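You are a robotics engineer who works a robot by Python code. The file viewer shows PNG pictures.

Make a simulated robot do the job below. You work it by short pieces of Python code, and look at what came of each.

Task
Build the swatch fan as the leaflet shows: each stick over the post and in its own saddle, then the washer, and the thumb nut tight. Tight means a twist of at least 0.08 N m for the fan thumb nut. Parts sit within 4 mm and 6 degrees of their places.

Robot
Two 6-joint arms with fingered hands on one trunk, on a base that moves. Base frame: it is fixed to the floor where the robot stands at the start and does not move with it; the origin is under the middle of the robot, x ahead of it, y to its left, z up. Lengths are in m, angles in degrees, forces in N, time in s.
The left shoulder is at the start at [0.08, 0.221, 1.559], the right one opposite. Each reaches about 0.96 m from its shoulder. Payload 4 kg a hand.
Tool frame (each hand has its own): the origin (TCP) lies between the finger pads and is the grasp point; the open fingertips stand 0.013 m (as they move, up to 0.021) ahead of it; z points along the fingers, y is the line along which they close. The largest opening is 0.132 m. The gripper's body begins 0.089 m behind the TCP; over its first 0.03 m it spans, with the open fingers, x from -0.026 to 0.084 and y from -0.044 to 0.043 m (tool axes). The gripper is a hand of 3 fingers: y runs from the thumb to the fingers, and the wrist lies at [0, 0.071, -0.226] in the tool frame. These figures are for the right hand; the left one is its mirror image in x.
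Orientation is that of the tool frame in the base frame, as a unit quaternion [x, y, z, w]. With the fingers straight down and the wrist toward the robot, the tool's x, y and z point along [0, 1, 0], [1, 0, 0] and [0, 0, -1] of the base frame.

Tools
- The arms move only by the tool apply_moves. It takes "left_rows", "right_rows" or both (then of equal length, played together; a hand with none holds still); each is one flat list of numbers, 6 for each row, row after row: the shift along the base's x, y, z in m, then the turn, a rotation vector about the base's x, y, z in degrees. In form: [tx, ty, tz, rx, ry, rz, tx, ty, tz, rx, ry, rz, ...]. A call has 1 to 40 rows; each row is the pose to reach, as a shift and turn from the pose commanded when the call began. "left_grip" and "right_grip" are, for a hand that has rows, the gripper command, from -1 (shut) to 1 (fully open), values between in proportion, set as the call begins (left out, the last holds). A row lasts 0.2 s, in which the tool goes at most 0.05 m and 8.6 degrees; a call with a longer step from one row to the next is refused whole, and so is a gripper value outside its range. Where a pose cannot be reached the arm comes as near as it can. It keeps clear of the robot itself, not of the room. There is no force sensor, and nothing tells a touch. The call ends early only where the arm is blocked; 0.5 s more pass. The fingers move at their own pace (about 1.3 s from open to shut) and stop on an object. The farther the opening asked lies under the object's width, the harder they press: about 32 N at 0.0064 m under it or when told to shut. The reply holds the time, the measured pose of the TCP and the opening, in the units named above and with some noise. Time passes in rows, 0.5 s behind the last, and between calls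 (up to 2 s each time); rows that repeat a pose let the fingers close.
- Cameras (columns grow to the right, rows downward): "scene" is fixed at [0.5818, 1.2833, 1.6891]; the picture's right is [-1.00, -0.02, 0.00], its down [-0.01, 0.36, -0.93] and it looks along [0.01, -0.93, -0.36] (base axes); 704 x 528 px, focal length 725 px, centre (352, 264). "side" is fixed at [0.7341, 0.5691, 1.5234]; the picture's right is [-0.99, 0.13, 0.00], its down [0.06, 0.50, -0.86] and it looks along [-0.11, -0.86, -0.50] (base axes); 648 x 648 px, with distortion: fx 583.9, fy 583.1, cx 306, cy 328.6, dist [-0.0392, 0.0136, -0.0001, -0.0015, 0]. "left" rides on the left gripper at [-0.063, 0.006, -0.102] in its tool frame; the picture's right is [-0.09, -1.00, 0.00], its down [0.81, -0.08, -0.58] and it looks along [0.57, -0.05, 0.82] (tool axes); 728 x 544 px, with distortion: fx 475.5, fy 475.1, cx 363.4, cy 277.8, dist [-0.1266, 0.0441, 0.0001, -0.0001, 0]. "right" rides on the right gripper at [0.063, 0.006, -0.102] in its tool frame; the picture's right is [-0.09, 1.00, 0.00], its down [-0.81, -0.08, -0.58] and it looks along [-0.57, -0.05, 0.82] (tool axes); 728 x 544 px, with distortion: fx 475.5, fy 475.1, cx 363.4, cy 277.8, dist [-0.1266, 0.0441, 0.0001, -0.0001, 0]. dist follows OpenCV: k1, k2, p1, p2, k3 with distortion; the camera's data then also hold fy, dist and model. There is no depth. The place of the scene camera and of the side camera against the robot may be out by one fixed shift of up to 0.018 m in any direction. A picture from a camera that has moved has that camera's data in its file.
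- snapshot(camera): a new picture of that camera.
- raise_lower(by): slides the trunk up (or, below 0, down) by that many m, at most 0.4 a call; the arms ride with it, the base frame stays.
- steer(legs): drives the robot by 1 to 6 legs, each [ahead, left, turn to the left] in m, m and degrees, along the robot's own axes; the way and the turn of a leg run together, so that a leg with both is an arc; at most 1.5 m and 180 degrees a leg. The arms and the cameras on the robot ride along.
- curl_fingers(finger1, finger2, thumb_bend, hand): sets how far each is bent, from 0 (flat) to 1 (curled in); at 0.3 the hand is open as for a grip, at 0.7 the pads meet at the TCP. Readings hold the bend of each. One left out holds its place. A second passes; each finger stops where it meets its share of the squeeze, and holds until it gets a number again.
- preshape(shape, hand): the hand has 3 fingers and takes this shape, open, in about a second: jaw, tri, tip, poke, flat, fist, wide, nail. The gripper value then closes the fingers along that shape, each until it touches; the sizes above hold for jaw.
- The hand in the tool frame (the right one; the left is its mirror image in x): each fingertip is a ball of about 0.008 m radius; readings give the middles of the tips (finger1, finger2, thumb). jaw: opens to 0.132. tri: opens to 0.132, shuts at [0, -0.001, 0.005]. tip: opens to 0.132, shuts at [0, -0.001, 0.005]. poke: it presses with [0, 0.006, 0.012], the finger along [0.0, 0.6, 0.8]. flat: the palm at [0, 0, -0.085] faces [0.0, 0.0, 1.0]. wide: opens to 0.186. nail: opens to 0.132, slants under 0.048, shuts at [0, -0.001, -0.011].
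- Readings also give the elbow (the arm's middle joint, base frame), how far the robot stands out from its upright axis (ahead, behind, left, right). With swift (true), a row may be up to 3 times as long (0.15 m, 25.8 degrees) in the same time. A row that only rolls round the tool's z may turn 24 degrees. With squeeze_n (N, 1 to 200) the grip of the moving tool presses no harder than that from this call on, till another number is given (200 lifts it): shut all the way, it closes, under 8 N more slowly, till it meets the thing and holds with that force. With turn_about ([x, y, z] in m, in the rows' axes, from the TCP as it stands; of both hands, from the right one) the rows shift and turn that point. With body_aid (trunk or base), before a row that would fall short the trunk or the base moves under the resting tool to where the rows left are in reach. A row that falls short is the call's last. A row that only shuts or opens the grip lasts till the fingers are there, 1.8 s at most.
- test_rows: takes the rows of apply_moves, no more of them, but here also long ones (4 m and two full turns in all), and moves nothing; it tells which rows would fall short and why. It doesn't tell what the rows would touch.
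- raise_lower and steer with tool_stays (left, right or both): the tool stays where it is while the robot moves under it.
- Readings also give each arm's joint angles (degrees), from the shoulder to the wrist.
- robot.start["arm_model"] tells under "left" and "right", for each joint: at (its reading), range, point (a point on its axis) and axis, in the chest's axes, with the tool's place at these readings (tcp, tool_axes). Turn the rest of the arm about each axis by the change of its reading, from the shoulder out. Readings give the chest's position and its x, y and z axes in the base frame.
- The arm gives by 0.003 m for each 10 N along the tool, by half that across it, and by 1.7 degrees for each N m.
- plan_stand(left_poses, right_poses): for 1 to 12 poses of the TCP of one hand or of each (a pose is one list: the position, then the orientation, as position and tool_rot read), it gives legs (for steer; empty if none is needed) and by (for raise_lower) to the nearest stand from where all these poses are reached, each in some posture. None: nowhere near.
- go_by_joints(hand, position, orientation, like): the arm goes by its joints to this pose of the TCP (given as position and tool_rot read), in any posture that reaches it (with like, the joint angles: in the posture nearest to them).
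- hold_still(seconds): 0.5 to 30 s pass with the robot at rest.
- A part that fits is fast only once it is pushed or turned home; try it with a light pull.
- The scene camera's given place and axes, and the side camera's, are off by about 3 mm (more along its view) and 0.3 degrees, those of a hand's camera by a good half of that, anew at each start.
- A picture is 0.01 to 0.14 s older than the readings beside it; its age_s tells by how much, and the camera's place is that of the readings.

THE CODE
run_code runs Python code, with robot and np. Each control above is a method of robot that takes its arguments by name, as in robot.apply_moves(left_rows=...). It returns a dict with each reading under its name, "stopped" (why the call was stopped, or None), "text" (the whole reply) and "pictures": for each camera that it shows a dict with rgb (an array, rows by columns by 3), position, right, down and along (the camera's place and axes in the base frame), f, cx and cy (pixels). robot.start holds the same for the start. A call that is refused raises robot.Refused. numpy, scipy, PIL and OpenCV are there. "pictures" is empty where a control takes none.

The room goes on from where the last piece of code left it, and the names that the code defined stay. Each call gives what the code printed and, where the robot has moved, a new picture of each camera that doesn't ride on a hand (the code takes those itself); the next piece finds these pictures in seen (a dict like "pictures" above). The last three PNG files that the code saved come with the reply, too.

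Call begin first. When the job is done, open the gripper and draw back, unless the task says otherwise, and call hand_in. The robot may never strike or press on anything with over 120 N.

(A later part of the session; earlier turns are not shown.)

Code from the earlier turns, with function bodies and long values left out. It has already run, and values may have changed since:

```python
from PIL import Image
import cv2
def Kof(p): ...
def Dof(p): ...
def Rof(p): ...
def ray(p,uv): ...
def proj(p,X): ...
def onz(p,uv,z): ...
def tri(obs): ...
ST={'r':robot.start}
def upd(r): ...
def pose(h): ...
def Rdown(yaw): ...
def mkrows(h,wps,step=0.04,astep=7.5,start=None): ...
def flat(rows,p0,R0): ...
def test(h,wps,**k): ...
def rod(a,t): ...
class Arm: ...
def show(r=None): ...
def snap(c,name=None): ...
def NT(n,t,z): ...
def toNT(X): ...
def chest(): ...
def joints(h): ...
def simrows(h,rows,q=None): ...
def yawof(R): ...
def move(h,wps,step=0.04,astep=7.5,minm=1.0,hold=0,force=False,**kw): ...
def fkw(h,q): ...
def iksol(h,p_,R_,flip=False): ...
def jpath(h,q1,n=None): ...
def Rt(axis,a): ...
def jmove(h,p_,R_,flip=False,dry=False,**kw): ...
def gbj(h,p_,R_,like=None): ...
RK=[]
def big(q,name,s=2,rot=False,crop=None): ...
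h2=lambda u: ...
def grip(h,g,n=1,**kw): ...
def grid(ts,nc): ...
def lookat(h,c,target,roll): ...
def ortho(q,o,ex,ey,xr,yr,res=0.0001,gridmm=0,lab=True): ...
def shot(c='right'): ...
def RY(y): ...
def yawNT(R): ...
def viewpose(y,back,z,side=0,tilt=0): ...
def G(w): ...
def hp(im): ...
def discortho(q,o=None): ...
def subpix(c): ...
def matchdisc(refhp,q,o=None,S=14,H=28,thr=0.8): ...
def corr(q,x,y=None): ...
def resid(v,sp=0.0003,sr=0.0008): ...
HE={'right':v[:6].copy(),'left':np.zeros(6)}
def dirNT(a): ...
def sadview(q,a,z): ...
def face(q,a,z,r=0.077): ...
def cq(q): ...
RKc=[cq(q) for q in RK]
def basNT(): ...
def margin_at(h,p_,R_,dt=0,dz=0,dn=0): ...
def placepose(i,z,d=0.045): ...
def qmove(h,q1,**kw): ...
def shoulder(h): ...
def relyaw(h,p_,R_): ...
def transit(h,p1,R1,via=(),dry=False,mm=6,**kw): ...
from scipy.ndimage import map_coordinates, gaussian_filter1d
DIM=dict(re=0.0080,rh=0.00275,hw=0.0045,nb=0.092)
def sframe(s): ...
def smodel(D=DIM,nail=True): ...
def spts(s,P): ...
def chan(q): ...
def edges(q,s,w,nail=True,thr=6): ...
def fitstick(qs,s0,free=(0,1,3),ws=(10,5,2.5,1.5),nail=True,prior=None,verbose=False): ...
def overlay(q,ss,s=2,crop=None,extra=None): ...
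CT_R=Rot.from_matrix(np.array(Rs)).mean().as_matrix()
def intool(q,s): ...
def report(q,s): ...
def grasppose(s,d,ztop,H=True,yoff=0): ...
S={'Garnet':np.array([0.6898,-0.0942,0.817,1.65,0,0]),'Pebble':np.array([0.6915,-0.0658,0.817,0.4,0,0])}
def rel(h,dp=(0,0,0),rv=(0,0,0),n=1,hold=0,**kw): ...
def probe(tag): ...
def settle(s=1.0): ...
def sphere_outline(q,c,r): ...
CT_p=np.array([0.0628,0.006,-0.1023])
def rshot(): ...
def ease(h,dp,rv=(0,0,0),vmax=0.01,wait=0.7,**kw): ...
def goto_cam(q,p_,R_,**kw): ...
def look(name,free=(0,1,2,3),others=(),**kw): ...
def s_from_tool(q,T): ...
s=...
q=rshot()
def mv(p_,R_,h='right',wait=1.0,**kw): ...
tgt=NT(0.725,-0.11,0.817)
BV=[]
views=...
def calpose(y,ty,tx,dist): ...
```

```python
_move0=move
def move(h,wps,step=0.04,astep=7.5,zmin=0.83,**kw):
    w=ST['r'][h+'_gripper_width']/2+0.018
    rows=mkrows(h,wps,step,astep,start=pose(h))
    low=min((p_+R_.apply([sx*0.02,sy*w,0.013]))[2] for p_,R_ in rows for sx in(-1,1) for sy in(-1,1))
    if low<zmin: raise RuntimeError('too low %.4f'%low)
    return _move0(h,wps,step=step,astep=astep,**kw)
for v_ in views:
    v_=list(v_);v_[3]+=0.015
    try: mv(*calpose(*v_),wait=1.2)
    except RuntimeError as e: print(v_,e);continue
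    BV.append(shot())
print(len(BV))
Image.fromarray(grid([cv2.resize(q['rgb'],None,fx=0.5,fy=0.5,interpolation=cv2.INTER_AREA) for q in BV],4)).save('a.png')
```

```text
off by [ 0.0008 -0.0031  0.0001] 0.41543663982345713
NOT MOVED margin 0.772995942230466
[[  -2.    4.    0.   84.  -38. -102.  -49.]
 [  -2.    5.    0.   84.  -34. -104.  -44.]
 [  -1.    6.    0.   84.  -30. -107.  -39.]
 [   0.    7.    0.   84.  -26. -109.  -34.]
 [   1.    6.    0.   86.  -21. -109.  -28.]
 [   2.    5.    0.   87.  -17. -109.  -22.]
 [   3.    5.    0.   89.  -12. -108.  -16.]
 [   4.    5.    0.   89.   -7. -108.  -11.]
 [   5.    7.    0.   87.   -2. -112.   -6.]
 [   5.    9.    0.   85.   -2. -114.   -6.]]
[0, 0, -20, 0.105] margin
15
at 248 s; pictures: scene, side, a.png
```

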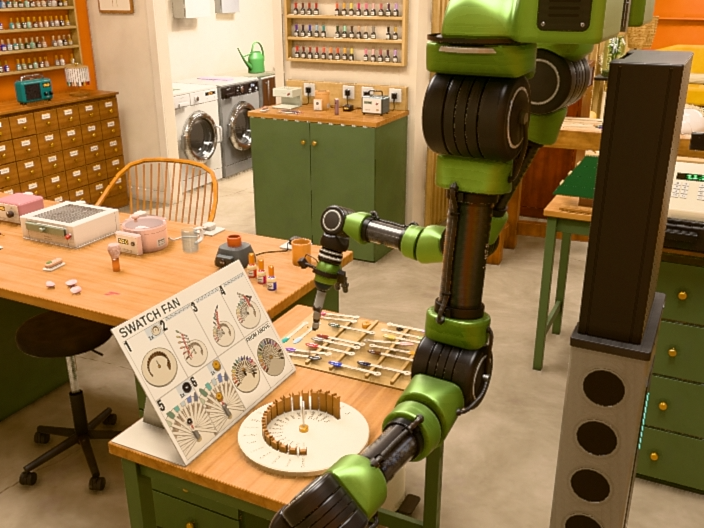

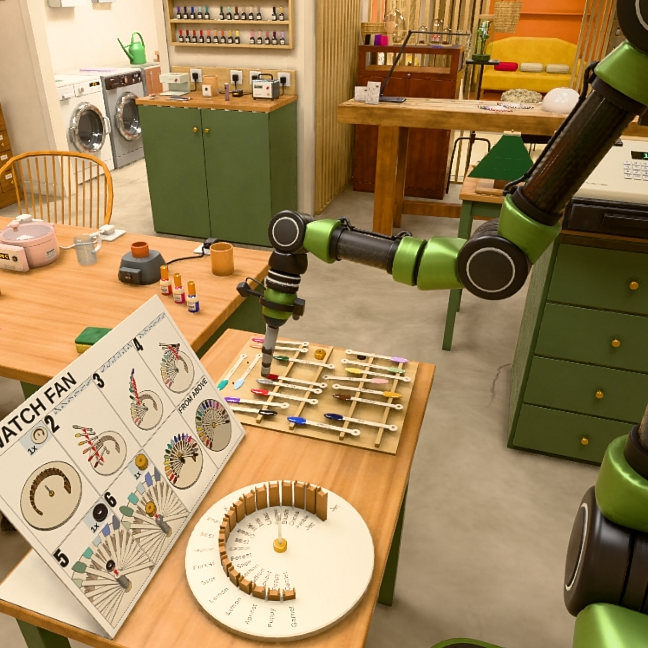

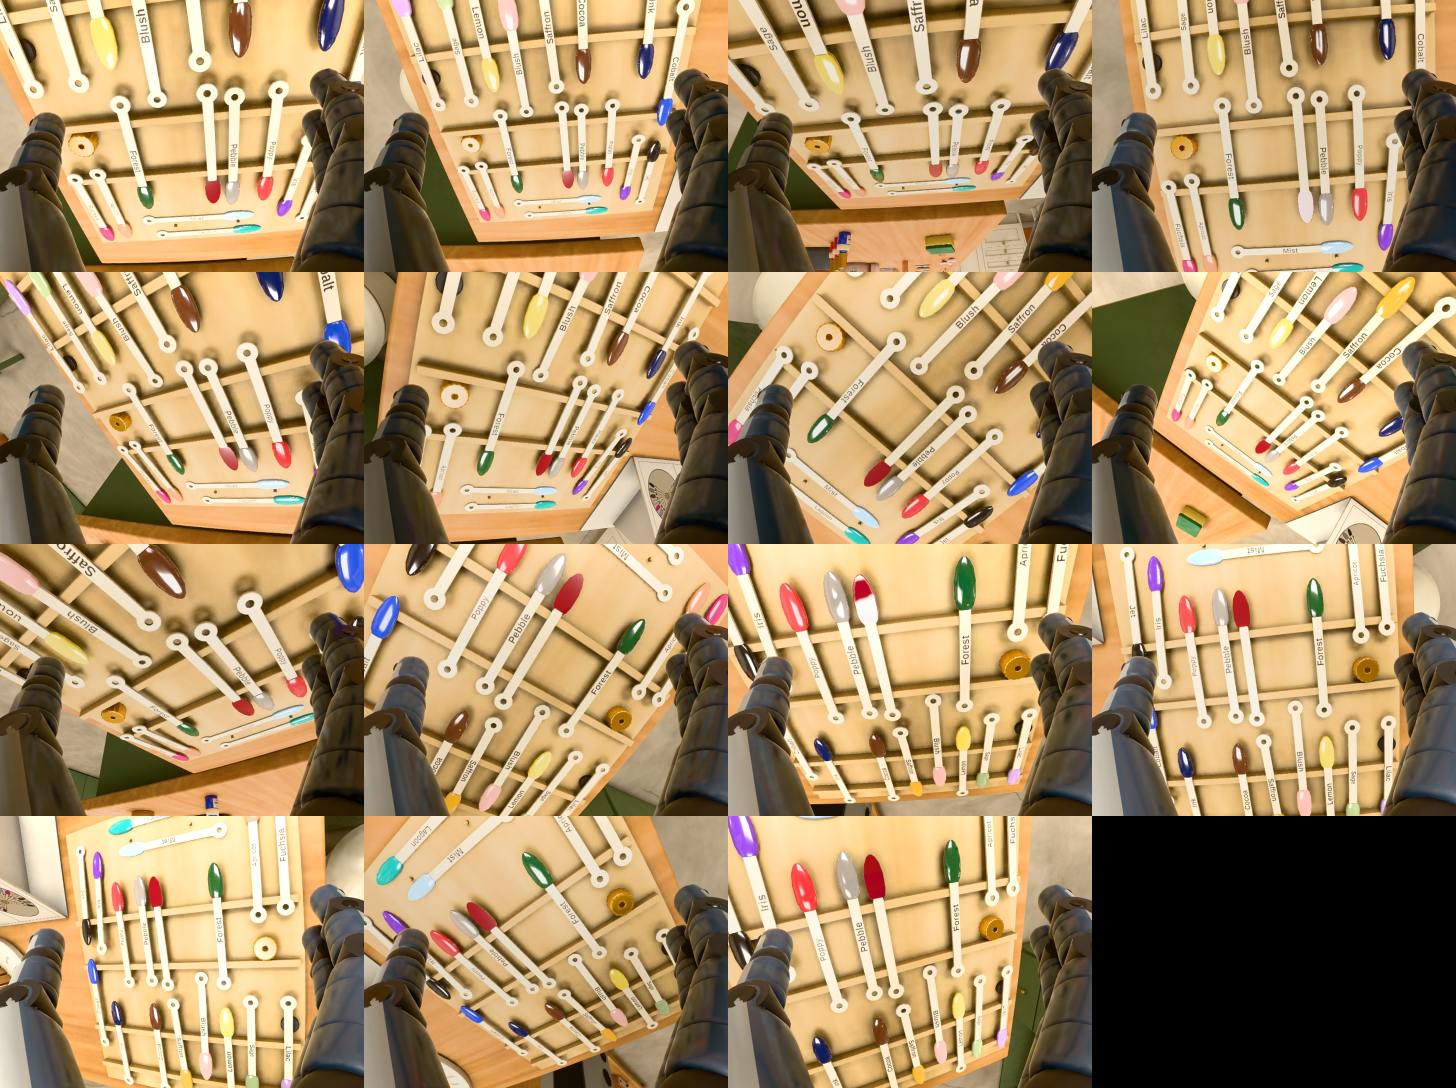

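```python
def edges(q,s,w,nail=True,thr=6,vis=True):
    P,N,K=smodel(nail=nail);X=spts(s,P);u=proj(q,X);u2=proj(q,spts(s,P+N*1e-4));Tn=np.c_[-N[:,1],N[:,0]]
    tg=proj(q,spts(s,P+Tn*1e-4))-u;tg/=np.linalg.norm(tg,axis=1)[:,None]
    nn=np.c_[tg[:,1],-tg[:,0]];nn*=np.sign(((u2-u)*nn).sum(1))[:,None]
    ts=np.arange(-w-2,w+2.01,0.25);B=chan(q);prof=0
    for o in(-0.7,0,0.7):
        pts=u[:,None]+tg[:,None]*o+nn[:,None]*ts[None,:,None]
        prof=prof+map_coordinates(B,[pts[...,1],pts[...,0]],order=1,mode='nearest')/3
    g=-gaussian_filter1d(prof,2.0,axis=1,order=1)*4
    gi=g[:,8:-8]*(1-0.3*(ts[8:-8]/w)**2);j=gi.argmax(1)+8;I=np.arange(len(j))
    a,b,c=g[I,j-1],g[I,j],g[I,j+1];den=a-2*b+c
    off=ts[j]+0.25*np.clip(0.5*(a-c)/np.where(den<-1e-6,den,-1e-6),-1,1)
    inner=prof[I,np.clip(j-6,0,None)]
    ok=(b>thr)&(j>8)&(j<len(ts)-9)&(u[:,0]>4)&(u[:,0]<723)&(u[:,1]>4)&(u[:,1]<539)&(inner>0.6*np.percentile(inner,70))&(inner>90)
    if vis and w<4:
        o,ex,ey,ez=sframe(s);v=q['position']-X;Nw=N[:,:1]*ex+N[:,1:]*ey;face=(v*Nw).sum(1)/(v@ez)
        ok&=np.where(K==0,face<0.06,np.where(K==3,face<0,True))
    return u+nn*off[:,None],nn,ok,K
init={'Lilac':(0.6715,-0.2275,0.817,180,0),'Sage':(0.6705,-0.188,0.817,180,0),'Blush':(0.6935,-0.129,0.8075,182.5,7),'Saffron':(0.661,-0.0925,0.817,184.3,0),
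'Forest':(0.692,-0.159,0.817,1.9,0),'Garnet':(0.6865,-0.0885,0.817,2.2,0),'Pebble':(0.6912,-0.0645,0.817,0.1,0),'Poppy':(0.688,-0.0305,0.817,1.4,0),
'Iris':(0.735,0.005,0.822,0.6,-6.3),'Jet':(0.869,0.033,0.8075,181,4),'Fuchsia':(0.771,-0.225,0.8175,1.1,-5),'Apricot':(0.766,-0.199,0.8175,1.3,-4.6),
'Mist':(0.858,-0.162,0.807,93,0),'Lagoon':(0.888,-0.149,0.807,93.8,0),'Lemon':(0.5305,-0.164,0.817,2,0),'Cocoa':(0.5285,-0.067,0.817,1.6,0),'Ink':(0.527,-0.0025,0.817,1.6,0),'Cobalt':(0.5895,0.0325,0.817,0.6,0)}
BC=[cq(q) for q in BV]
for k,v_ in init.items():
    s0=np.r_[v_,0];vs=[q for q in BC+RKc[:(2 if k in('Lemon','Cocoa','Ink','Cobalt') else 0)] if np.all(np.abs(proj(q,NT(*s0[:3]))[0]-[364,272])<[300,260])]
    s,i=fitstick(vs,s0,free=(0,1,3),ws=(10,6));s,i=fitstick(vs,s,free=(0,1,2,3,4),ws=(6,3.5,3));S[k]=s;print(k,len(vs),s,i)
Image.fromarray(overlay(BC[1],S.values())).save('a.png');Image.fromarray(overlay(BC[12],S.values())).save('b.png')
```

```text
Lilac 14 [  0.6705  -0.2271   0.818  181.5368  -0.0923   0.    ] {'n': [285, 394, 739, 28], 'med': [0.2, -0.32, -0.26, 0.56], 'mad': 0.88}
Sage 15 [  0.6692  -0.1878   0.8181 180.4796  -0.5094   0.    ] {'n': [343, 449, 906, 56], 'med': [0.29, -0.37, -0.08, -0.12], 'mad': 0.83}
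Blush 15 [  0.6927  -0.1297   0.8092 181.4007   6.6654   0.    ] {'n': [382, 454, 1121, 84], 'med': [0.41, -0.32, 0.05, 0.82], 'mad': 0.73}
Saffron 15 [  0.6602  -0.0933   0.818  184.5226  -0.2249   0.    ] {'n': [371, 451, 963, 54], 'med': [0.22, -0.28, -0.02, -0.02], 'mad': 0.56}
Forest 15 [ 0.691  -0.159   0.8183  1.6322 -0.0804  0.    ] {'n': [369, 452, 1169, 99], 'med': [0.35, -0.28, 0.11, 1.05], 'mad': 0.82}
Garnet 15 [ 0.6865 -0.0886  0.8178  2.3523  0.0995  0.    ] {'n': [383, 452, 1170, 108], 'med': [-0.04, -0.14, -0.06, -0.83], 'mad': 0.57}
Pebble 15 [ 0.6908 -0.0668  0.8179  1.9434 -0.4118  0.    ] {'n': [371, 461, 1169, 92], 'med': [0.05, -0.4, -0.09, 0.38], 'mad': 0.65}
Poppy 15 [ 0.6875 -0.0313  0.8178  1.7243 -0.5184  0.    ] {'n': [360, 452, 1168, 94], 'med': [0.07, -0.32, -0.18, -0.13], 'mad': 0.76}
Iris 15 [ 0.7338  0.0035  0.8227  0.0059 -6.4188  0.    ] {'n': [225, 335, 952, 91], 'med': [0.08, -0.39, -0.24, 0.24], 'mad': 0.73}
Jet 8 [  0.8687   0.0323   0.8091 180.9883   4.406    0.    ] {'n': [207, 221, 529, 0], 'med': [0.16, -0.41, -0.3, None], 'mad': 0.47}
Fuchsia 15 [ 0.7701 -0.2246  0.8198  1.3096 -4.9075  0.    ] {'n': [268, 382, 893, 71], 'med': [0.23, -0.4, -0.08, 0.41], 'mad': 0.76}
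Apricot 15 [ 0.7641 -0.1983  0.8199  1.0993 -5.0632  0.    ] {'n': [317, 445, 974, 70], 'med': [0.25, -0.39, -0.04, 0.99], 'mad': 0.71}
Mist 11 [ 0.8553 -0.1622  0.8088 90.9264  0.1706  0.    ] {'n': [244, 336, 791, 0], 'med': [0.18, -0.43, -0.07, None], 'mad': 0.68}
Lagoon 9 [ 0.8865 -0.1486  0.8094 90.8515 -0.4648  0.    ] {'n': [203, 254, 626, 35], 'med': [0.19, -0.54, -0.05, 1.36], 'mad': 0.59}
Lemon 4 [ 0.5317 -0.1635  0.8182  1.3298 -2.2633  0.    ] {'n': [113, 128, 312, 10], 'med': [0.08, -0.2, -0.1, -2.32], 'mad': 0.27}
Cocoa 4 [ 0.5292 -0.0676  0.818   2.0977 -2.0972  0.    ] {'n': [82, 96, 272, 1], 'med': [0.01, -0.53, -0.18, -3.32], 'mad': 0.41}
Ink 4 [ 0.5273 -0.0039  0.8179  3.2148 -2.4808  0.    ] {'n': [112, 128, 312, 0], 'med': [0.05, -0.5, -0.28, None], 'mad': 0.41}
Cobalt 7 [ 0.5886  0.0308  0.8178  0.2523 -0.3467  0.    ] {'n': [145, 192, 481, 25], 'med': [0.08, -0.4, -0.35, 0.11], 'mad': 0.53}
at 248 s; pictures: a.png, b.png
```

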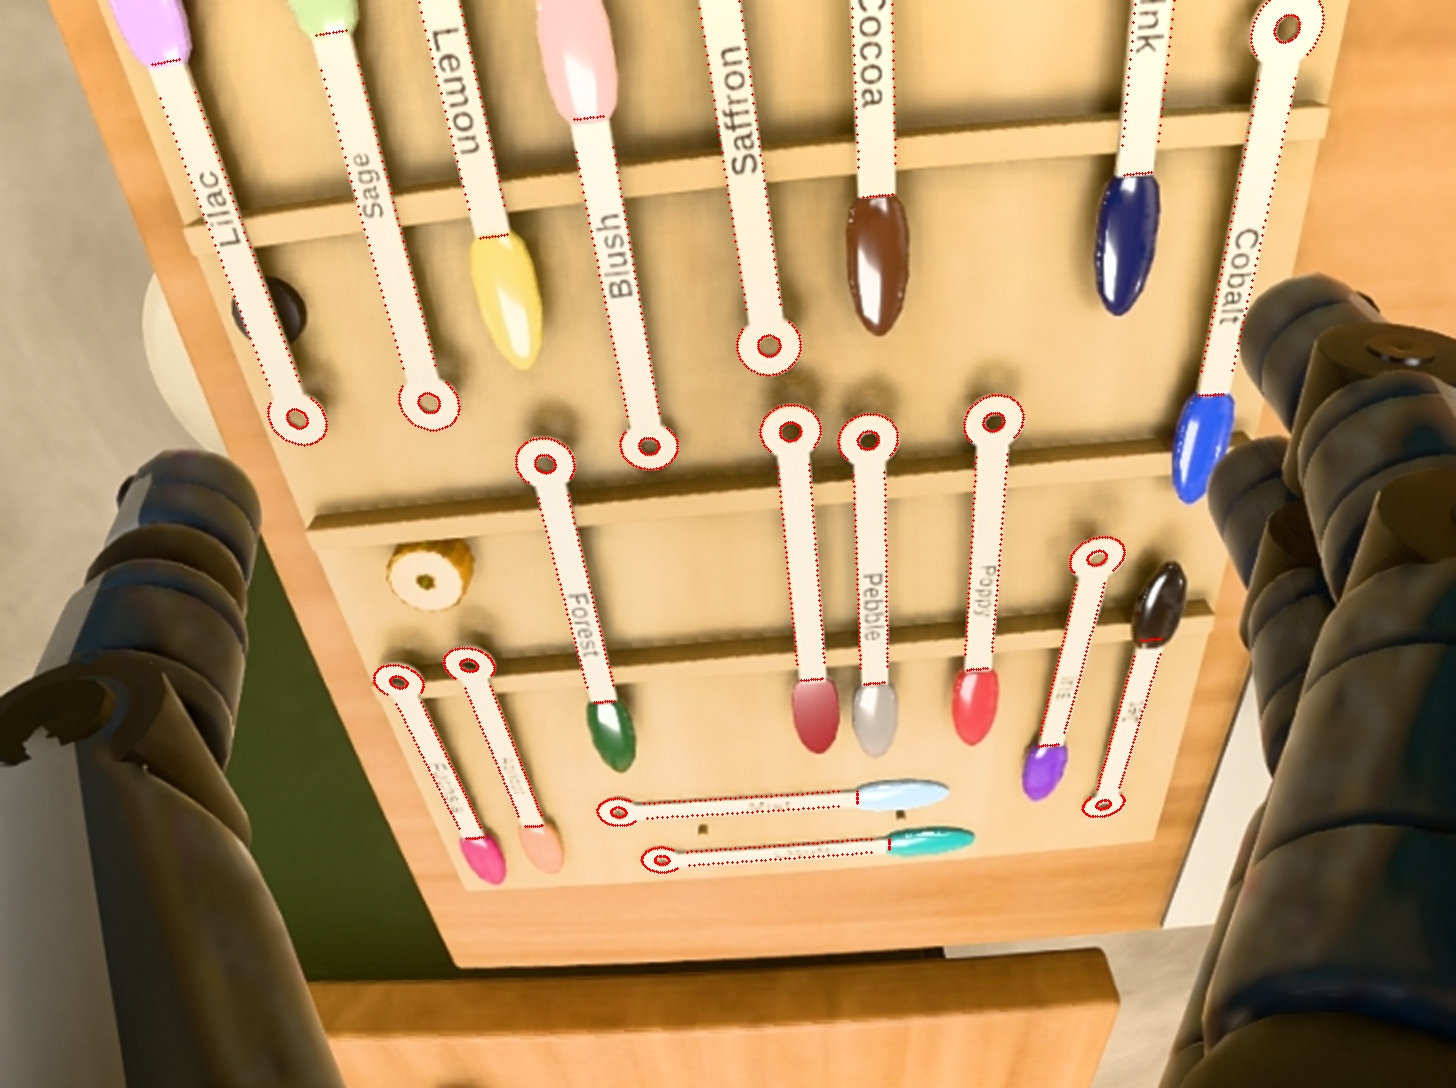

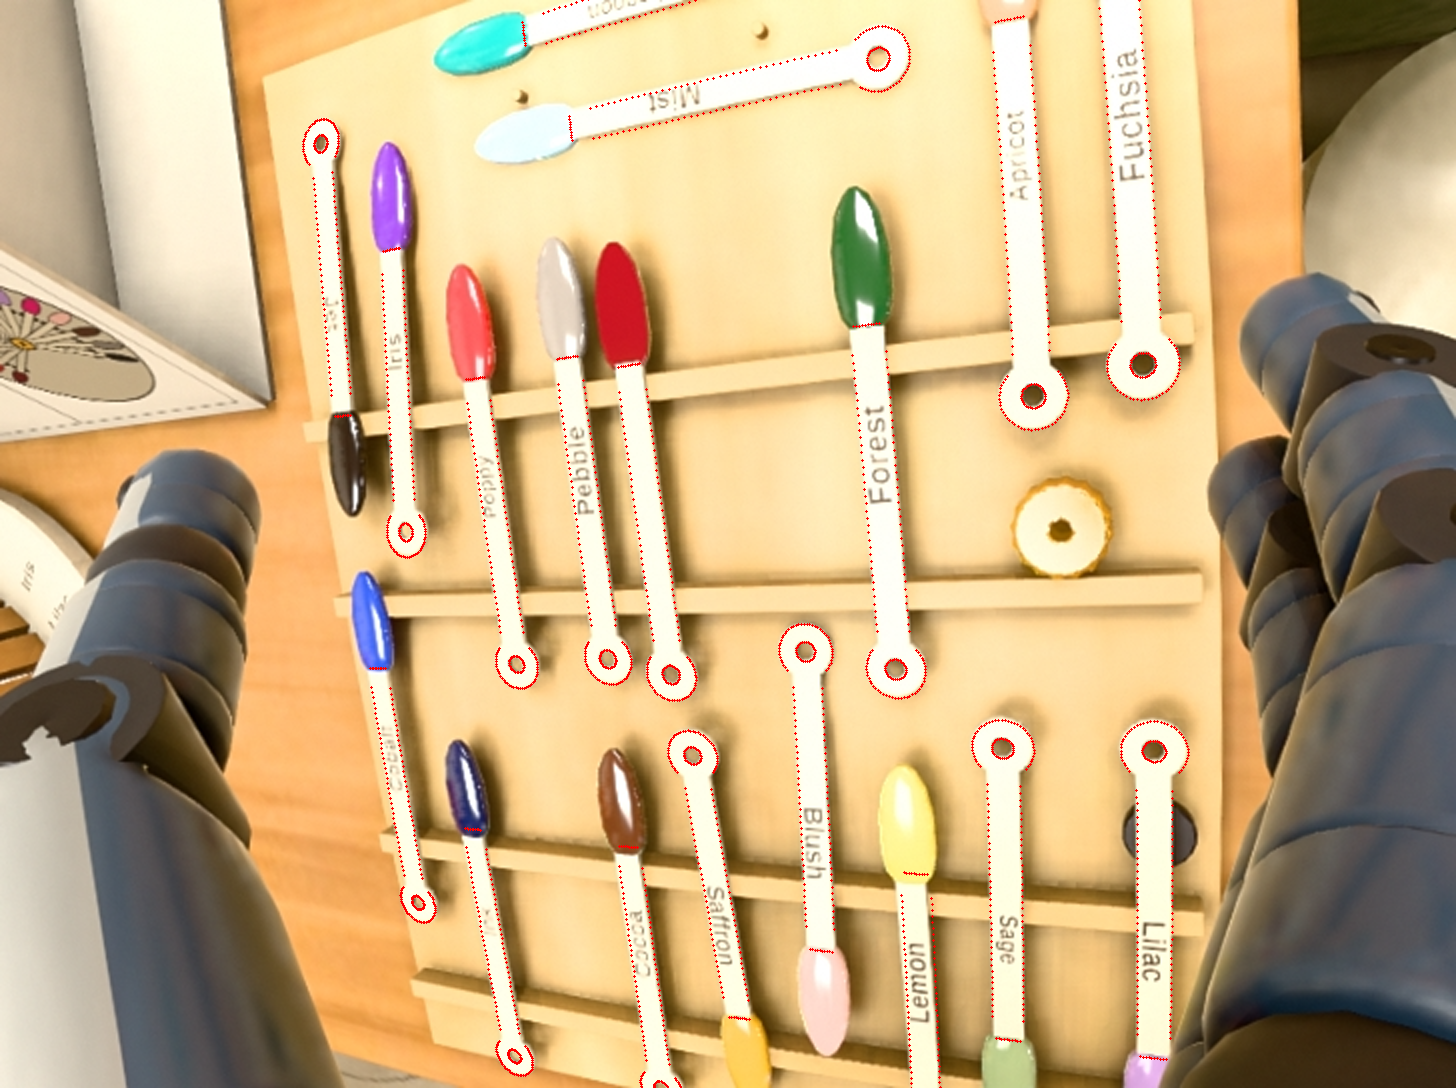

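```python
from scipy.sparse import lil_matrix
keys=[k for k in S if k not in('Lemon','Cocoa','Ink','Garnet')]
x=np.r_[HE['right'],[DIM[k] for k in('re','rh','hw','nb')],0.0,np.concatenate([S[k][:5] for k in keys]),np.zeros(6*len(BV))]
NS=11;NV=NS+5*len(keys)
def unpack(x):
    D=dict(zip(('re','rh','hw','nb'),x[6:10]));ss=[np.r_[x[NS+5*i:NS+5*i+5],0] for i in range(len(keys))]
    qs=[corr(q,x[:6],x[NV+6*j:NV+6*j+6]) for j,q in enumerate(BV)];return D,ss,qs
for q in BV: chan(q)
for w in (3.5,2,1.5):
    D,ss,qs=unpack(x);DIM.update(D);OBS=[]
    P,N,K=smodel()
    for j,q in enumerate(qs):
        for i,s in enumerate(ss):
            if not np.all(np.abs(proj(q,NT(*s[:3])+0.04*dirNT(s[3]))[0]-[364,272])<[340,290]): continue
            e,nn,ok,_=edges(q,s,w)
            o,ex,ey,ez=sframe(s);v=q['position']-spts(s,P);face=(v*(N[:,:1]*ex+N[:,1:]*ey)).sum(1)/(v@ez)
            ok&=(face<0.06)|(K==1)
            if ok.sum()>30: OBS.append((j,i,e[ok],nn[ok],ok))
    def f(x):
        D,ss,qs=unpack(x);P,_,_=smodel(D);Xs=[spts(s,P) for s in ss]
        r=[(((proj(qs[j],Xs[i][ok])-e)*nn).sum(1)+x[10])/0.5 for j,i,e,nn,ok in OBS]
        r=np.concatenate(r);r=np.sign(r)*np.sqrt(0.5*np.log1p(r*r/0.5))
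        Y=x[NV:].reshape(-1,6);return np.r_[r,(Y/([0.0005]*3+[0.001]*3)).ravel(),x[:3]/0.003]
    n=sum(len(o[2]) for o in OBS);sp=lil_matrix((n+6*len(BV)+3,len(x)),dtype=int);a=0
    for j,i,e,nn,ok in OBS:
        b=a+len(e);sp[a:b,:NS]=1;sp[a:b,NS+5*i:NS+5*i+5]=1;sp[a:b,NV+6*j:NV+6*j+6]=1;a=b
    for k in range(6*len(BV)): sp[a+k,NV+k]=1
    for k in range(3): sp[a+6*len(BV)+k,k]=1
    sc=np.r_[[1e-3]*10,1,np.tile([1e-3,1e-3,1e-3,1,1],len(keys)),[1e-3]*(6*len(BV))]
    from scipy.optimize._numdiff import approx_derivative
    for it in range(6):
        J=approx_derivative(lambda y:f(y*sc),x/sc,method='2-point',abs_step=1e-4,sparsity=sp);r=f(x)
        H=(J.T@J).toarray();x=x-sc*np.linalg.solve(H+1e-6*np.eye(len(x)),J.T@r)
    cov=np.linalg.inv(H);sd=np.sqrt(np.diag(cov))
    print(w,'HE mm',(x[:3]*1000).round(2),sd[:3].round(2),'deg',np.degrees(x[3:6]).round(3),'dims',(x[6:10]*1000).round(2),sd[6:10].round(2),'bias',x[10].round(2),'mad',np.median(np.abs(r[:n]))*0.5)
Y=x[NV:].reshape(-1,6);print((Y[:,:3]*1000).std(0),np.degrees(Y[:,3:]).std(0))
D,ss,qs=unpack(x)
for k,s in zip(keys,ss): print(k,s)
```

```text
3.5 HE mm [-0.25  2.16 -1.8 ] [0.17 0.25 1.11] deg [-0.117  0.119  0.115] dims [ 8.15  2.79  4.4  93.85] [0.04 0.02 0.02 0.41] bias 0.12 mad 0.14827992483877656
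2 HE mm [-0.34  2.21  2.06] [0.17 0.25 1.14] deg [-0.117  0.093  0.123] dims [ 8.08  2.84  4.34 92.95] [0.04 0.02 0.02 0.43] bias 0.14 mad 0.11349380765514933
1.5 HE mm [-0.3   2.26  2.85] [0.17 0.25 1.13] deg [-0.116  0.087  0.129] dims [ 8.06  2.83  4.32 92.63] [0.04 0.02 0.02 0.42] bias 0.14 mad 0.10699117913430148
[0.6038 0.5044 0.773 ] [0.0491 0.0531 0.0561]
Pebble [ 0.6906 -0.0673  0.8191  1.9389 -0.0863  0.    ]
Lilac [  0.6706  -0.2258   0.8192 181.7559  -0.0729   0.    ]
Sage [  0.6693  -0.187    0.8191 180.6639  -0.0077   0.    ]
Blush [  0.6925  -0.1294   0.8102 181.5603   6.9762   0.    ]
Saffron [  0.6604  -0.0935   0.8192 184.5798  -0.0002   0.    ]
Forest [ 0.6909 -0.1584  0.8191  1.6472 -0.0256  0.    ]
Poppy [ 0.6873 -0.0323  0.8191  1.6333 -0.0263  0.    ]
Iris [ 0.7337  0.0023  0.8237  0.257  -6.4655  0.    ]
Jet [  0.8671   0.031    0.8099 181.7333   5.6201   0.    ]
Fuchsia [ 0.7693 -0.2236  0.8201  1.1899 -4.7985  0.    ]
Apricot [ 0.7633 -0.1975  0.8206  0.9635 -5.1387  0.    ]
Mist [ 0.8544 -0.1615  0.8091 90.594   0.0283  0.    ]
Lagoon [ 0.886  -0.1485  0.8092 91.2627 -0.075   0.    ]
Cobalt [0.5893 0.0289 0.8191 0.1336 0.3415 0.    ]
at 248 s; pictures: none, as the robot has not moved
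```

```python
HE['right']=x[:6].copy();DIM.update(D);DIM['re']+=0.00004;DIM['hw']+=0.00004;DIM['rh']-=0.00004
for k,s in zip(keys,ss): S[k]=s
S['Garnet'][2]=0.8191
for k in('Lemon','Cocoa','Ink'):
    S[k][2]=0.8191;S[k][4]=0;S[k],i=fitstick([cq(RK[0])],S[k]);print(k,S[k],i)
grip('right',G(0.03))
p_,R_=grasppose(S['Forest'],0.046,0.03)
mv(p_,R_,via=[NT(0.73,-0.12,0.92)])
grip('right',G(0.016),n=2);settle(0.5)
q,s=look('Forest');print(ST['r']['right_gripper_width'],ST['r']['right_fingertips'])
goto_cam(q,*grasppose(s,0.046,0.016));q,s=look('Forest')
Image.fromarray(overlay(q,[s])).save('a.png')
```

```text
Lemon [ 0.5326 -0.1628  0.8191  2.1181  0.      0.    ] {'n': [19, 32, 78, 10], 'med': [-0.13, 0.09, -0.2, -0.53], 'mad': 0.17}
Cocoa [ 0.5305 -0.0671  0.8191  1.6691  0.      0.    ] {'n': [21, 32, 78, 10], 'med': [-0.37, -0.03, -0.23, -1.32], 'mad': 0.23}
Ink [ 0.5287 -0.0035  0.8191  1.5927  0.      0.    ] {'n': [19, 32, 78, 8], 'med': [-0.09, -0.1, -0.33, -1.47], 'mad': 0.23}
Forest [ 0.6921 -0.1585  0.8183  1.5541 -0.0256  0.    ] {'n': [32, 32, 78, 10], 'med': [-0.46, 0.33, -0.01, 0.15], 'mad': 0.18}
hole in tool mm [43.5 -0.7 31.1] mid y,z [-0.68 31.01] yaw 0.02 pitch 0.08
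0.0157 [[0.0116, 0.0155, 0.006], [-0.0121, 0.0163, 0.0056], [-0.0007, -0.0169, 0.0043]]
Forest [ 0.6937 -0.1588  0.8182  1.5971 -0.0256  0.    ] {'n': [30, 32, 78, 10], 'med': [-0.46, 0.47, 0.08, 0.09], 'mad': 0.23}
hole in tool mm [45.5 -0.  16.8] mid y,z [ 0.02 16.74] yaw 0.05 pitch 0.08
at 262 s; pictures: scene, side, a.png
```

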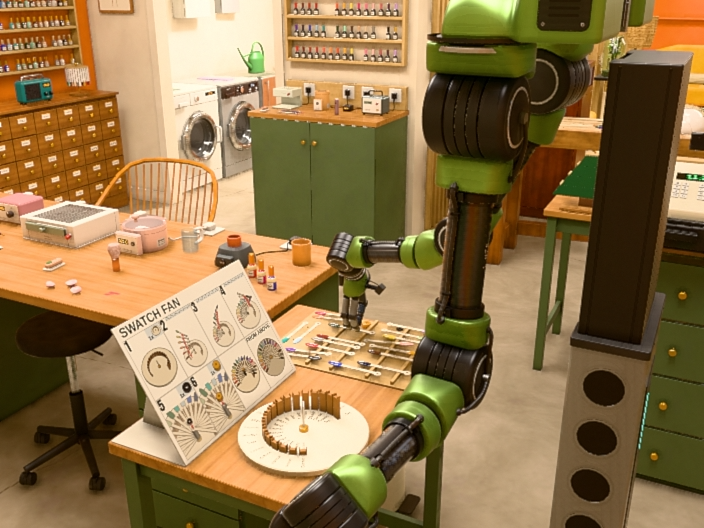

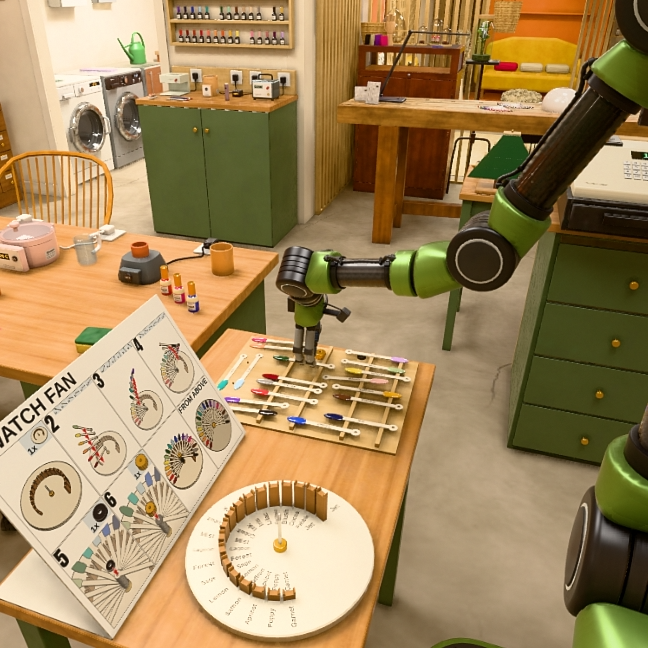

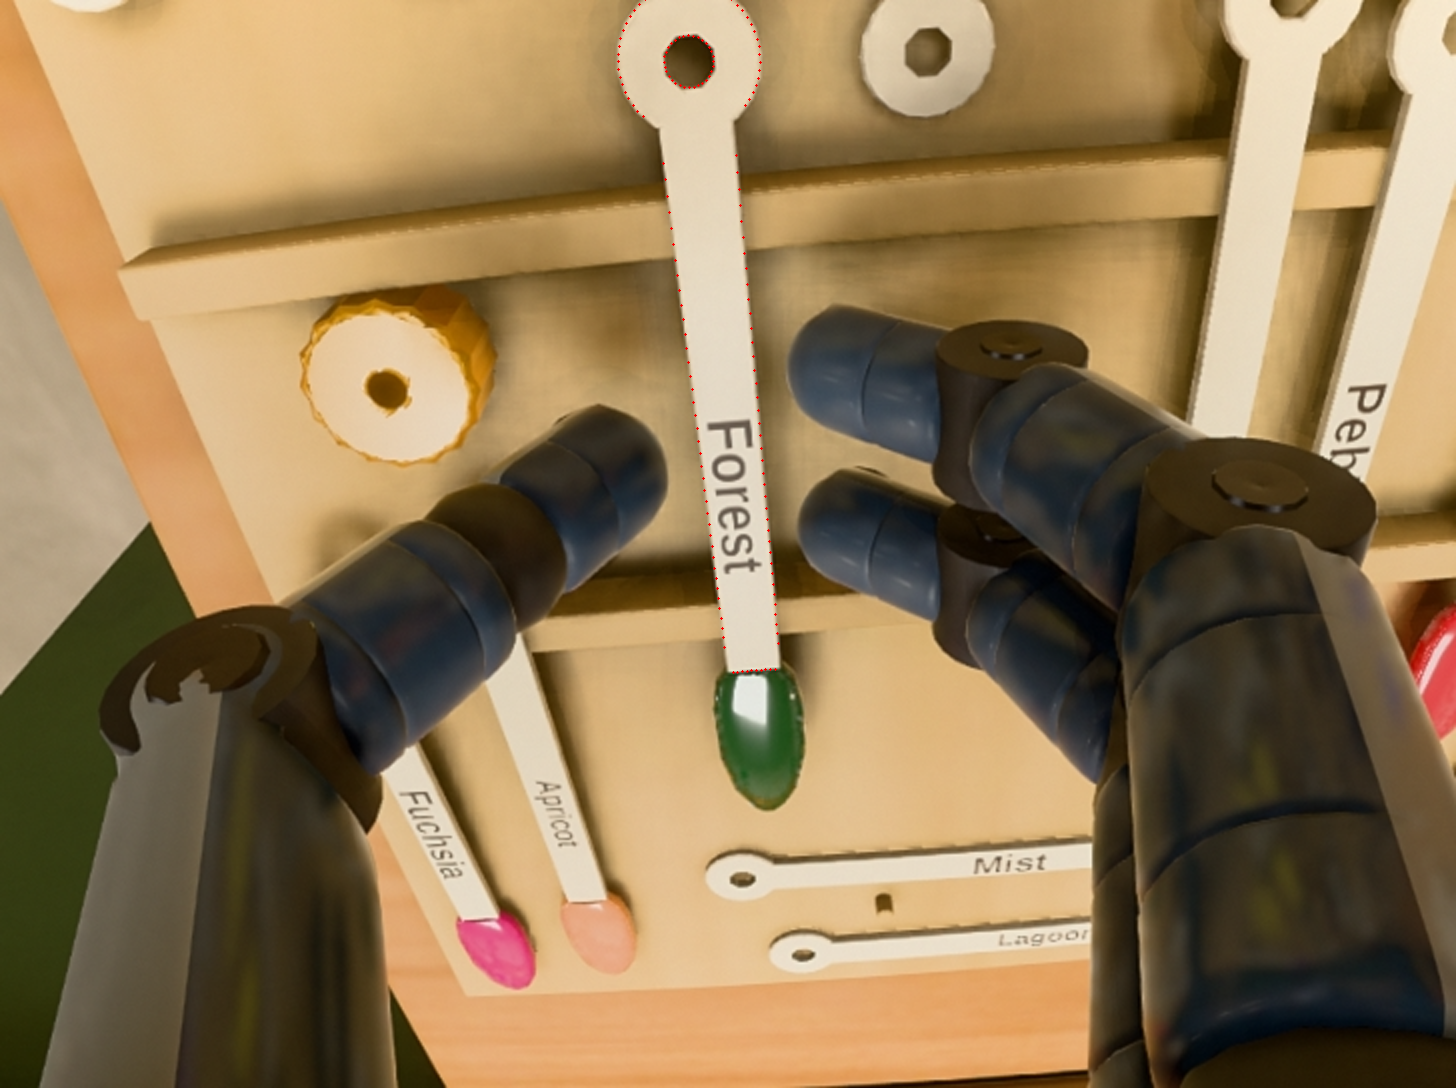

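```python
goto_cam(q,*grasppose(s,0.046,0.0035));q,s=look('Forest')
o,_,_=intool(q,s)
if abs(o[2]-0.003)>0.0004: goto_cam(q,*grasppose(s,0.046,0.003));q,s=look('Forest')
r=grip('right',-1,squeeze_n=5);r=settle(1.0);print(r['right_gripper_width'],r['right_fingertips'])
q,s=look('Forest');T=intool(q,s)
def held(T,free=(0,1,2,3,4),ws=(6,3,1.5),pr=True):
    q=rshot();s,i=fitstick(q,s_from_tool(q,T),free=free,ws=ws)
    if pr: print(ST['r']['time_s'],ST['r']['right_gripper_width'],i['n'],i['mad'],end=' ');report(q,s)
    return q,s
ease('right',(0,0,0.004))
for k in range(5):
    q,s=held(T);settle(4)
print(ST['r']['right_fingertips'])
Image.fromarray(overlay(q,[s])).save('a.png')
```

```text
Forest [ 0.6938 -0.1589  0.818   1.5663 -0.0256  0.    ] {'n': [30, 32, 78, 10], 'med': [-0.48, 0.6, 0.08, 0.12], 'mad': 0.23}
hole in tool mm [46.3 -0.1  3.4] mid y,z [-0.02  3.4 ] yaw 0.03 pitch -0.04
0.0056 [[0.0123, 0.01, 0.005], [-0.0113, 0.011, 0.0051], [0.0003, -0.0109, 0.0036]]
Forest [ 0.6939 -0.1593  0.8186  2.5903 -0.0256  0.    ] {'n': [31, 32, 68, 10], 'med': [-0.9, 0.49, -0.01, 0.2], 'mad': 0.26}
hole in tool mm [46.2 -0.6  2.7] mid y,z [0.27 2.73] yaw 1.06 pitch -0.04
267.4 0.0056 [30, 32, 69, 10] 0.22 hole in tool mm [46.4 -0.4  0.7] mid y,z [0.35 1.65] yaw 0.94 pitch -1.21
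271.4 0.0056 [30, 32, 69, 10] 0.22 hole in tool mm [46.4 -0.4  0.7] mid y,z [0.35 1.64] yaw 0.94 pitch -1.22
275.4 0.0042 [30, 32, 68, 10] 0.21 hole in tool mm [46.4 -0.5  0.7] mid y,z [0.32 1.7 ] yaw 1.02 pitch -1.26
279.4 0.0036 [30, 32, 68, 10] 0.23 hole in tool mm [46.3 -1.1  1. ] mid y,z [0.08 2.1 ] yaw 1.42 pitch -1.34
283.4 0.0036 [30, 32, 68, 10] 0.22 hole in tool mm [46.3 -1.1  1. ] mid y,z [0.08 2.09] yaw 1.42 pitch -1.34
[[0.0122, 0.0103, 0.0059], [-0.0117, 0.0112, 0.006], [-0.0001, -0.011, 0.0038]]
at 287 s; pictures: scene, side, a.png
```

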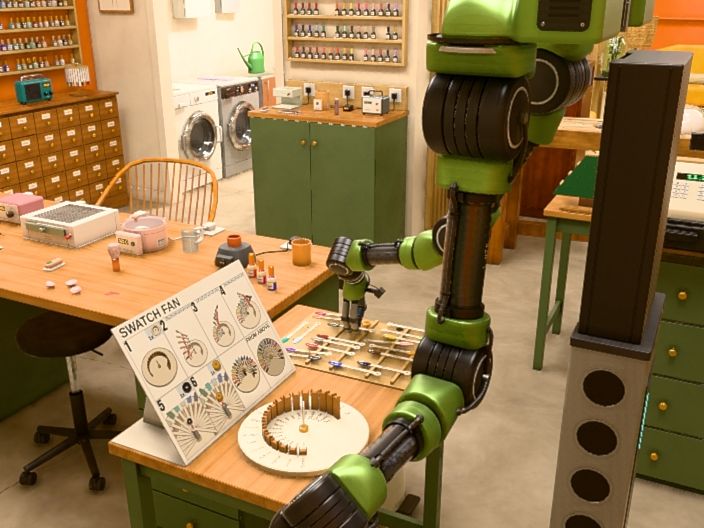

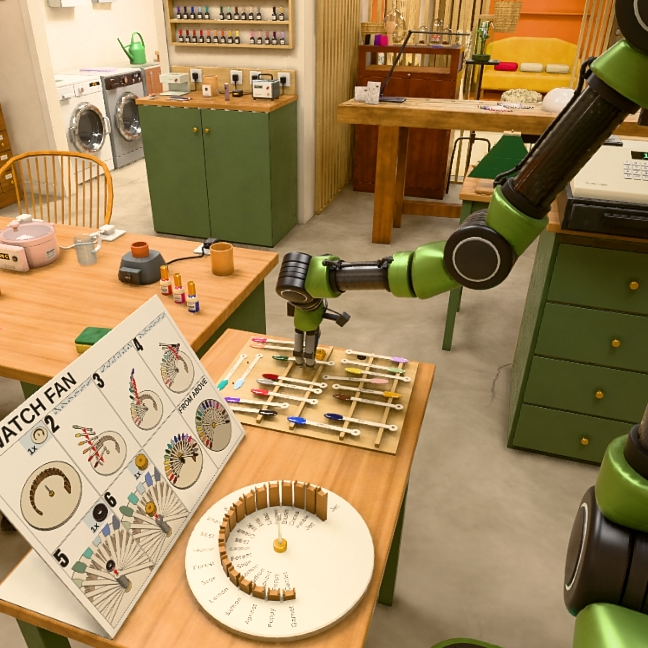

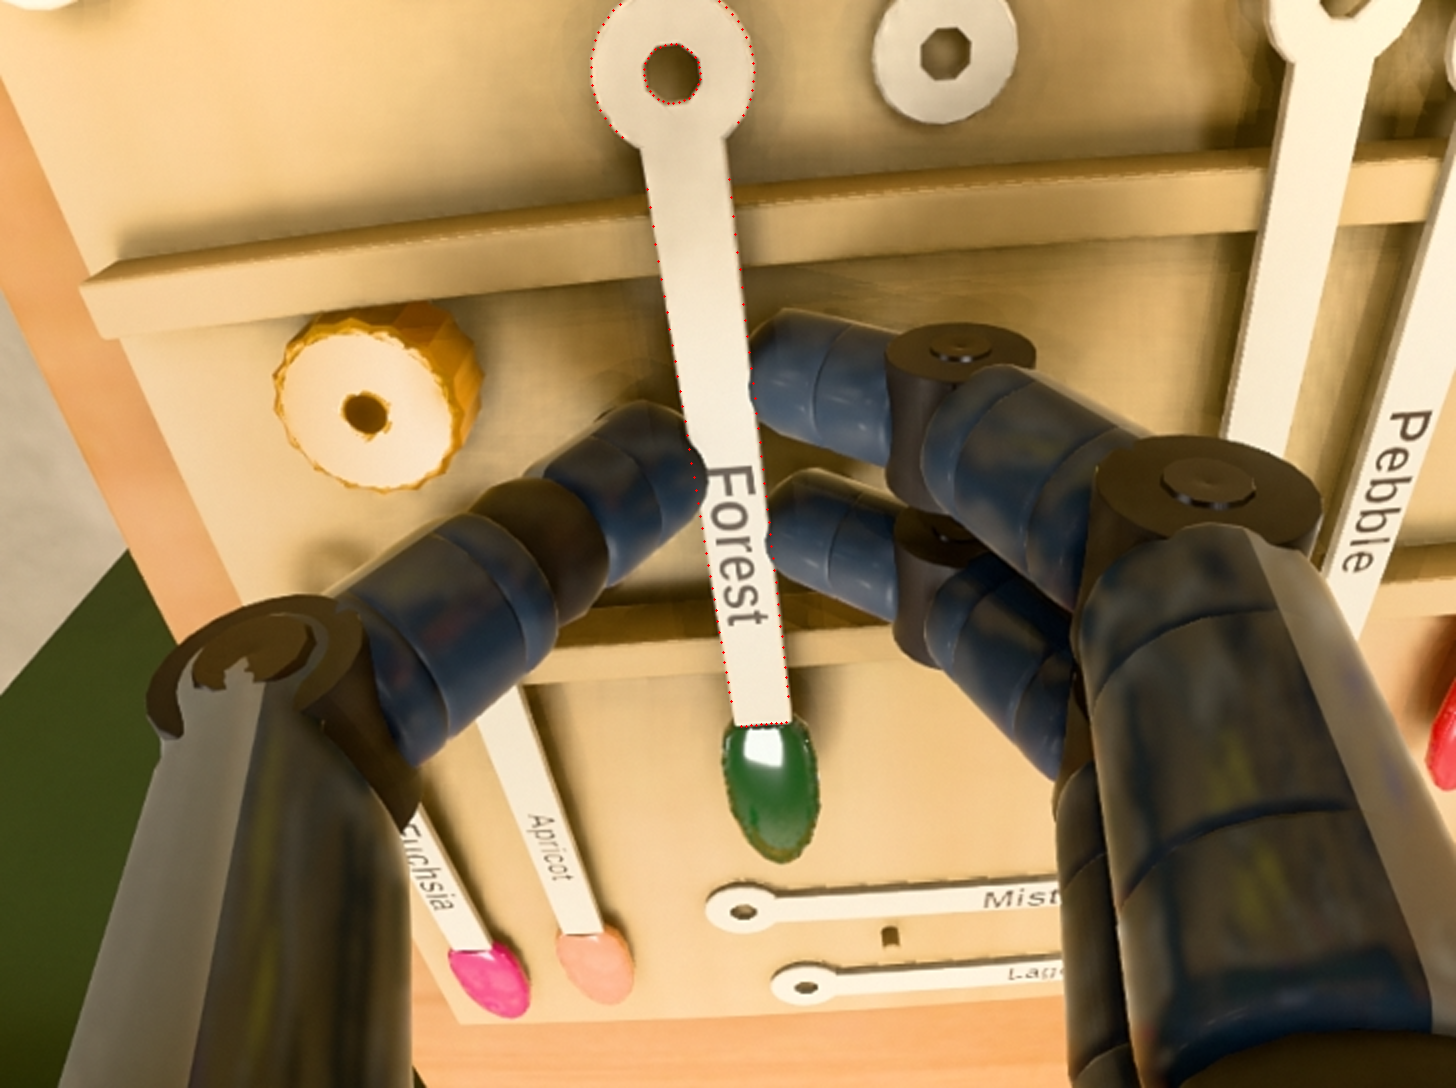

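```python
for k in range(5):
    settle(6);q,s=held(T)
for k in range(3):
    ease('right',(0,0,0.004));ease('right',(0,0,-0.004));q,s=held(T)
for fr in ((0,1,2,3),(0,1,2,3,4),(0,1,2,3,4,5)):
    s,i=fitstick(q,s,free=fr,ws=(3,1.5));print(s,i)
print(fitstick(q,S['Garnet'],free=(0,1,2,3))[0])
```

```text
293.4 0.0036 [29, 32, 69, 10] 0.26 hole in tool mm [46.3 -1.2  0.5] mid y,z [0.22 2.15] yaw 1.8 pitch -2.06
299.4 0.0036 [29, 32, 70, 10] 0.25 hole in tool mm [46.3 -1.2  0.5] mid y,z [0.22 2.14] yaw 1.79 pitch -2.08
305.4 0.0036 [29, 32, 70, 10] 0.25 hole in tool mm [46.3 -1.2  0.4] mid y,z [0.22 2.13] yaw 1.79 pitch -2.08
311.4 0.0036 [29, 32, 70, 10] 0.26 hole in tool mm [46.3 -1.2  0.4] mid y,z [0.22 2.12] yaw 1.79 pitch -2.1
317.4 0.0036 [29, 32, 70, 10] 0.25 hole in tool mm [46.3 -1.2  0.5] mid y,z [0.22 2.14] yaw 1.79 pitch -2.07
320.7 0.0034 [30, 32, 71, 10] 0.29 hole in tool mm [46.3 -1.1  1.2] mid y,z [0.1  2.04] yaw 1.51 pitch -1.06
323.9 0.0034 [30, 32, 71, 10] 0.29 hole in tool mm [46.4 -1.1  1.1] mid y,z [0.11 2.01] yaw 1.52 pitch -1.08
327.2 0.0038 [23, 30, 72, 3] 0.43 hole in tool mm [45.7 -3.   0.3] mid y,z [-0.04  1.64] yaw 3.74 pitch -1.61
[ 0.6925 -0.1629  0.8246  5.3076 -1.6311  0.007 ] {'n': [24, 30, 71, 2], 'med': [-0.38, 0.59, 0.2, -2.13], 'mad': 0.36}
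[ 0.6921 -0.1624  0.8282  4.5386 -7.2067  0.007 ] {'n': [27, 31, 72, 0], 'med': [-0.07, 0.62, 0.02, None], 'mad': 0.4}
[ 0.6921 -0.1625  0.8287  4.8524 -5.3396  8.1068] {'n': [23, 31, 74, 7], 'med': [0.07, 0.49, 0.02, -0.0], 'mad': 0.26}
[ 0.6869 -0.0897  0.8188  2.3594  0.0995  0.    ]
at 327 s; pictures: scene, side
```

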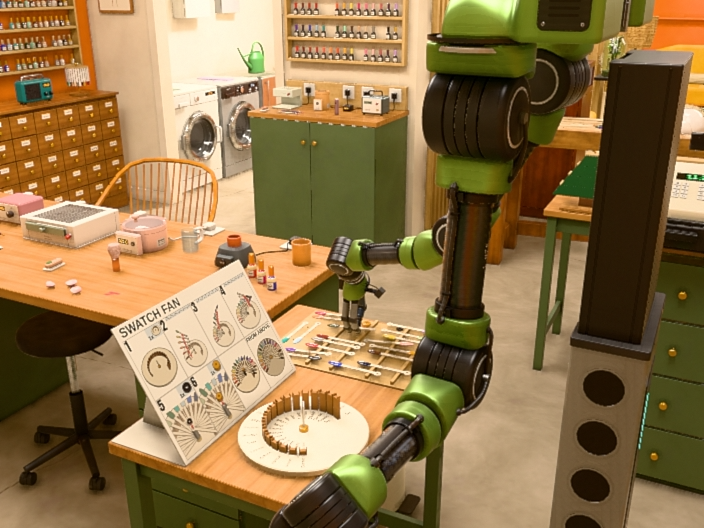

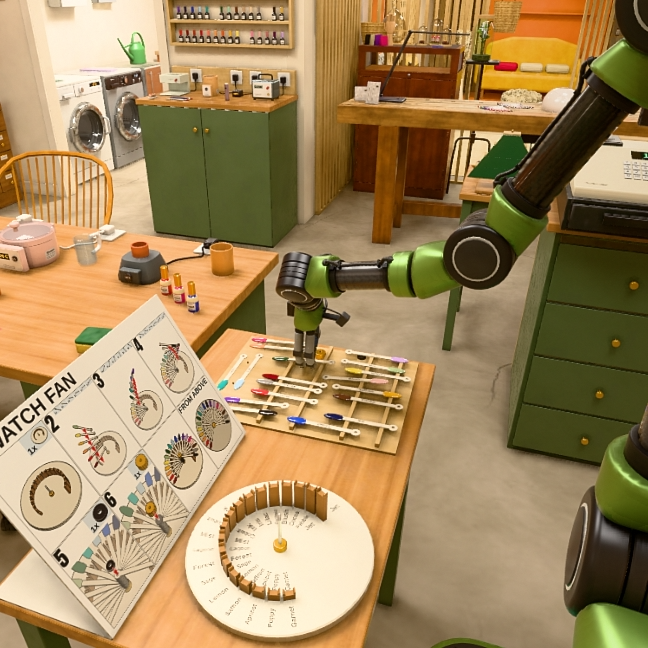

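```python
q=rshot();big(q,'a.png');print(ST['r']['right_fingertips'],ST['r']['right_gripper_width'])
ease('right',(0,0,-0.003));q1=rshot()
r=grip('right',G(0.016),n=3);settle(0.5)
q,s=look('Forest');big(q,'b.png')
```

```text
[[0.0117, 0.0092, 0.0053], [-0.0114, 0.0109, 0.0058], [0.0004, -0.0123, 0.0042]] 0.0038
Forest [ 0.6917 -0.1619  0.8189  4.4882 -0.0256  0.    ] {'n': [30, 32, 78, 10], 'med': [-0.55, 0.6, 0.08, 0.09], 'mad': 0.2}
hole in tool mm [46.3 -2.3  3.9] mid y,z [0.02 4.03] yaw 2.88 pitch -0.13
at 331 s; pictures: scene, side, a.png, b.png
```

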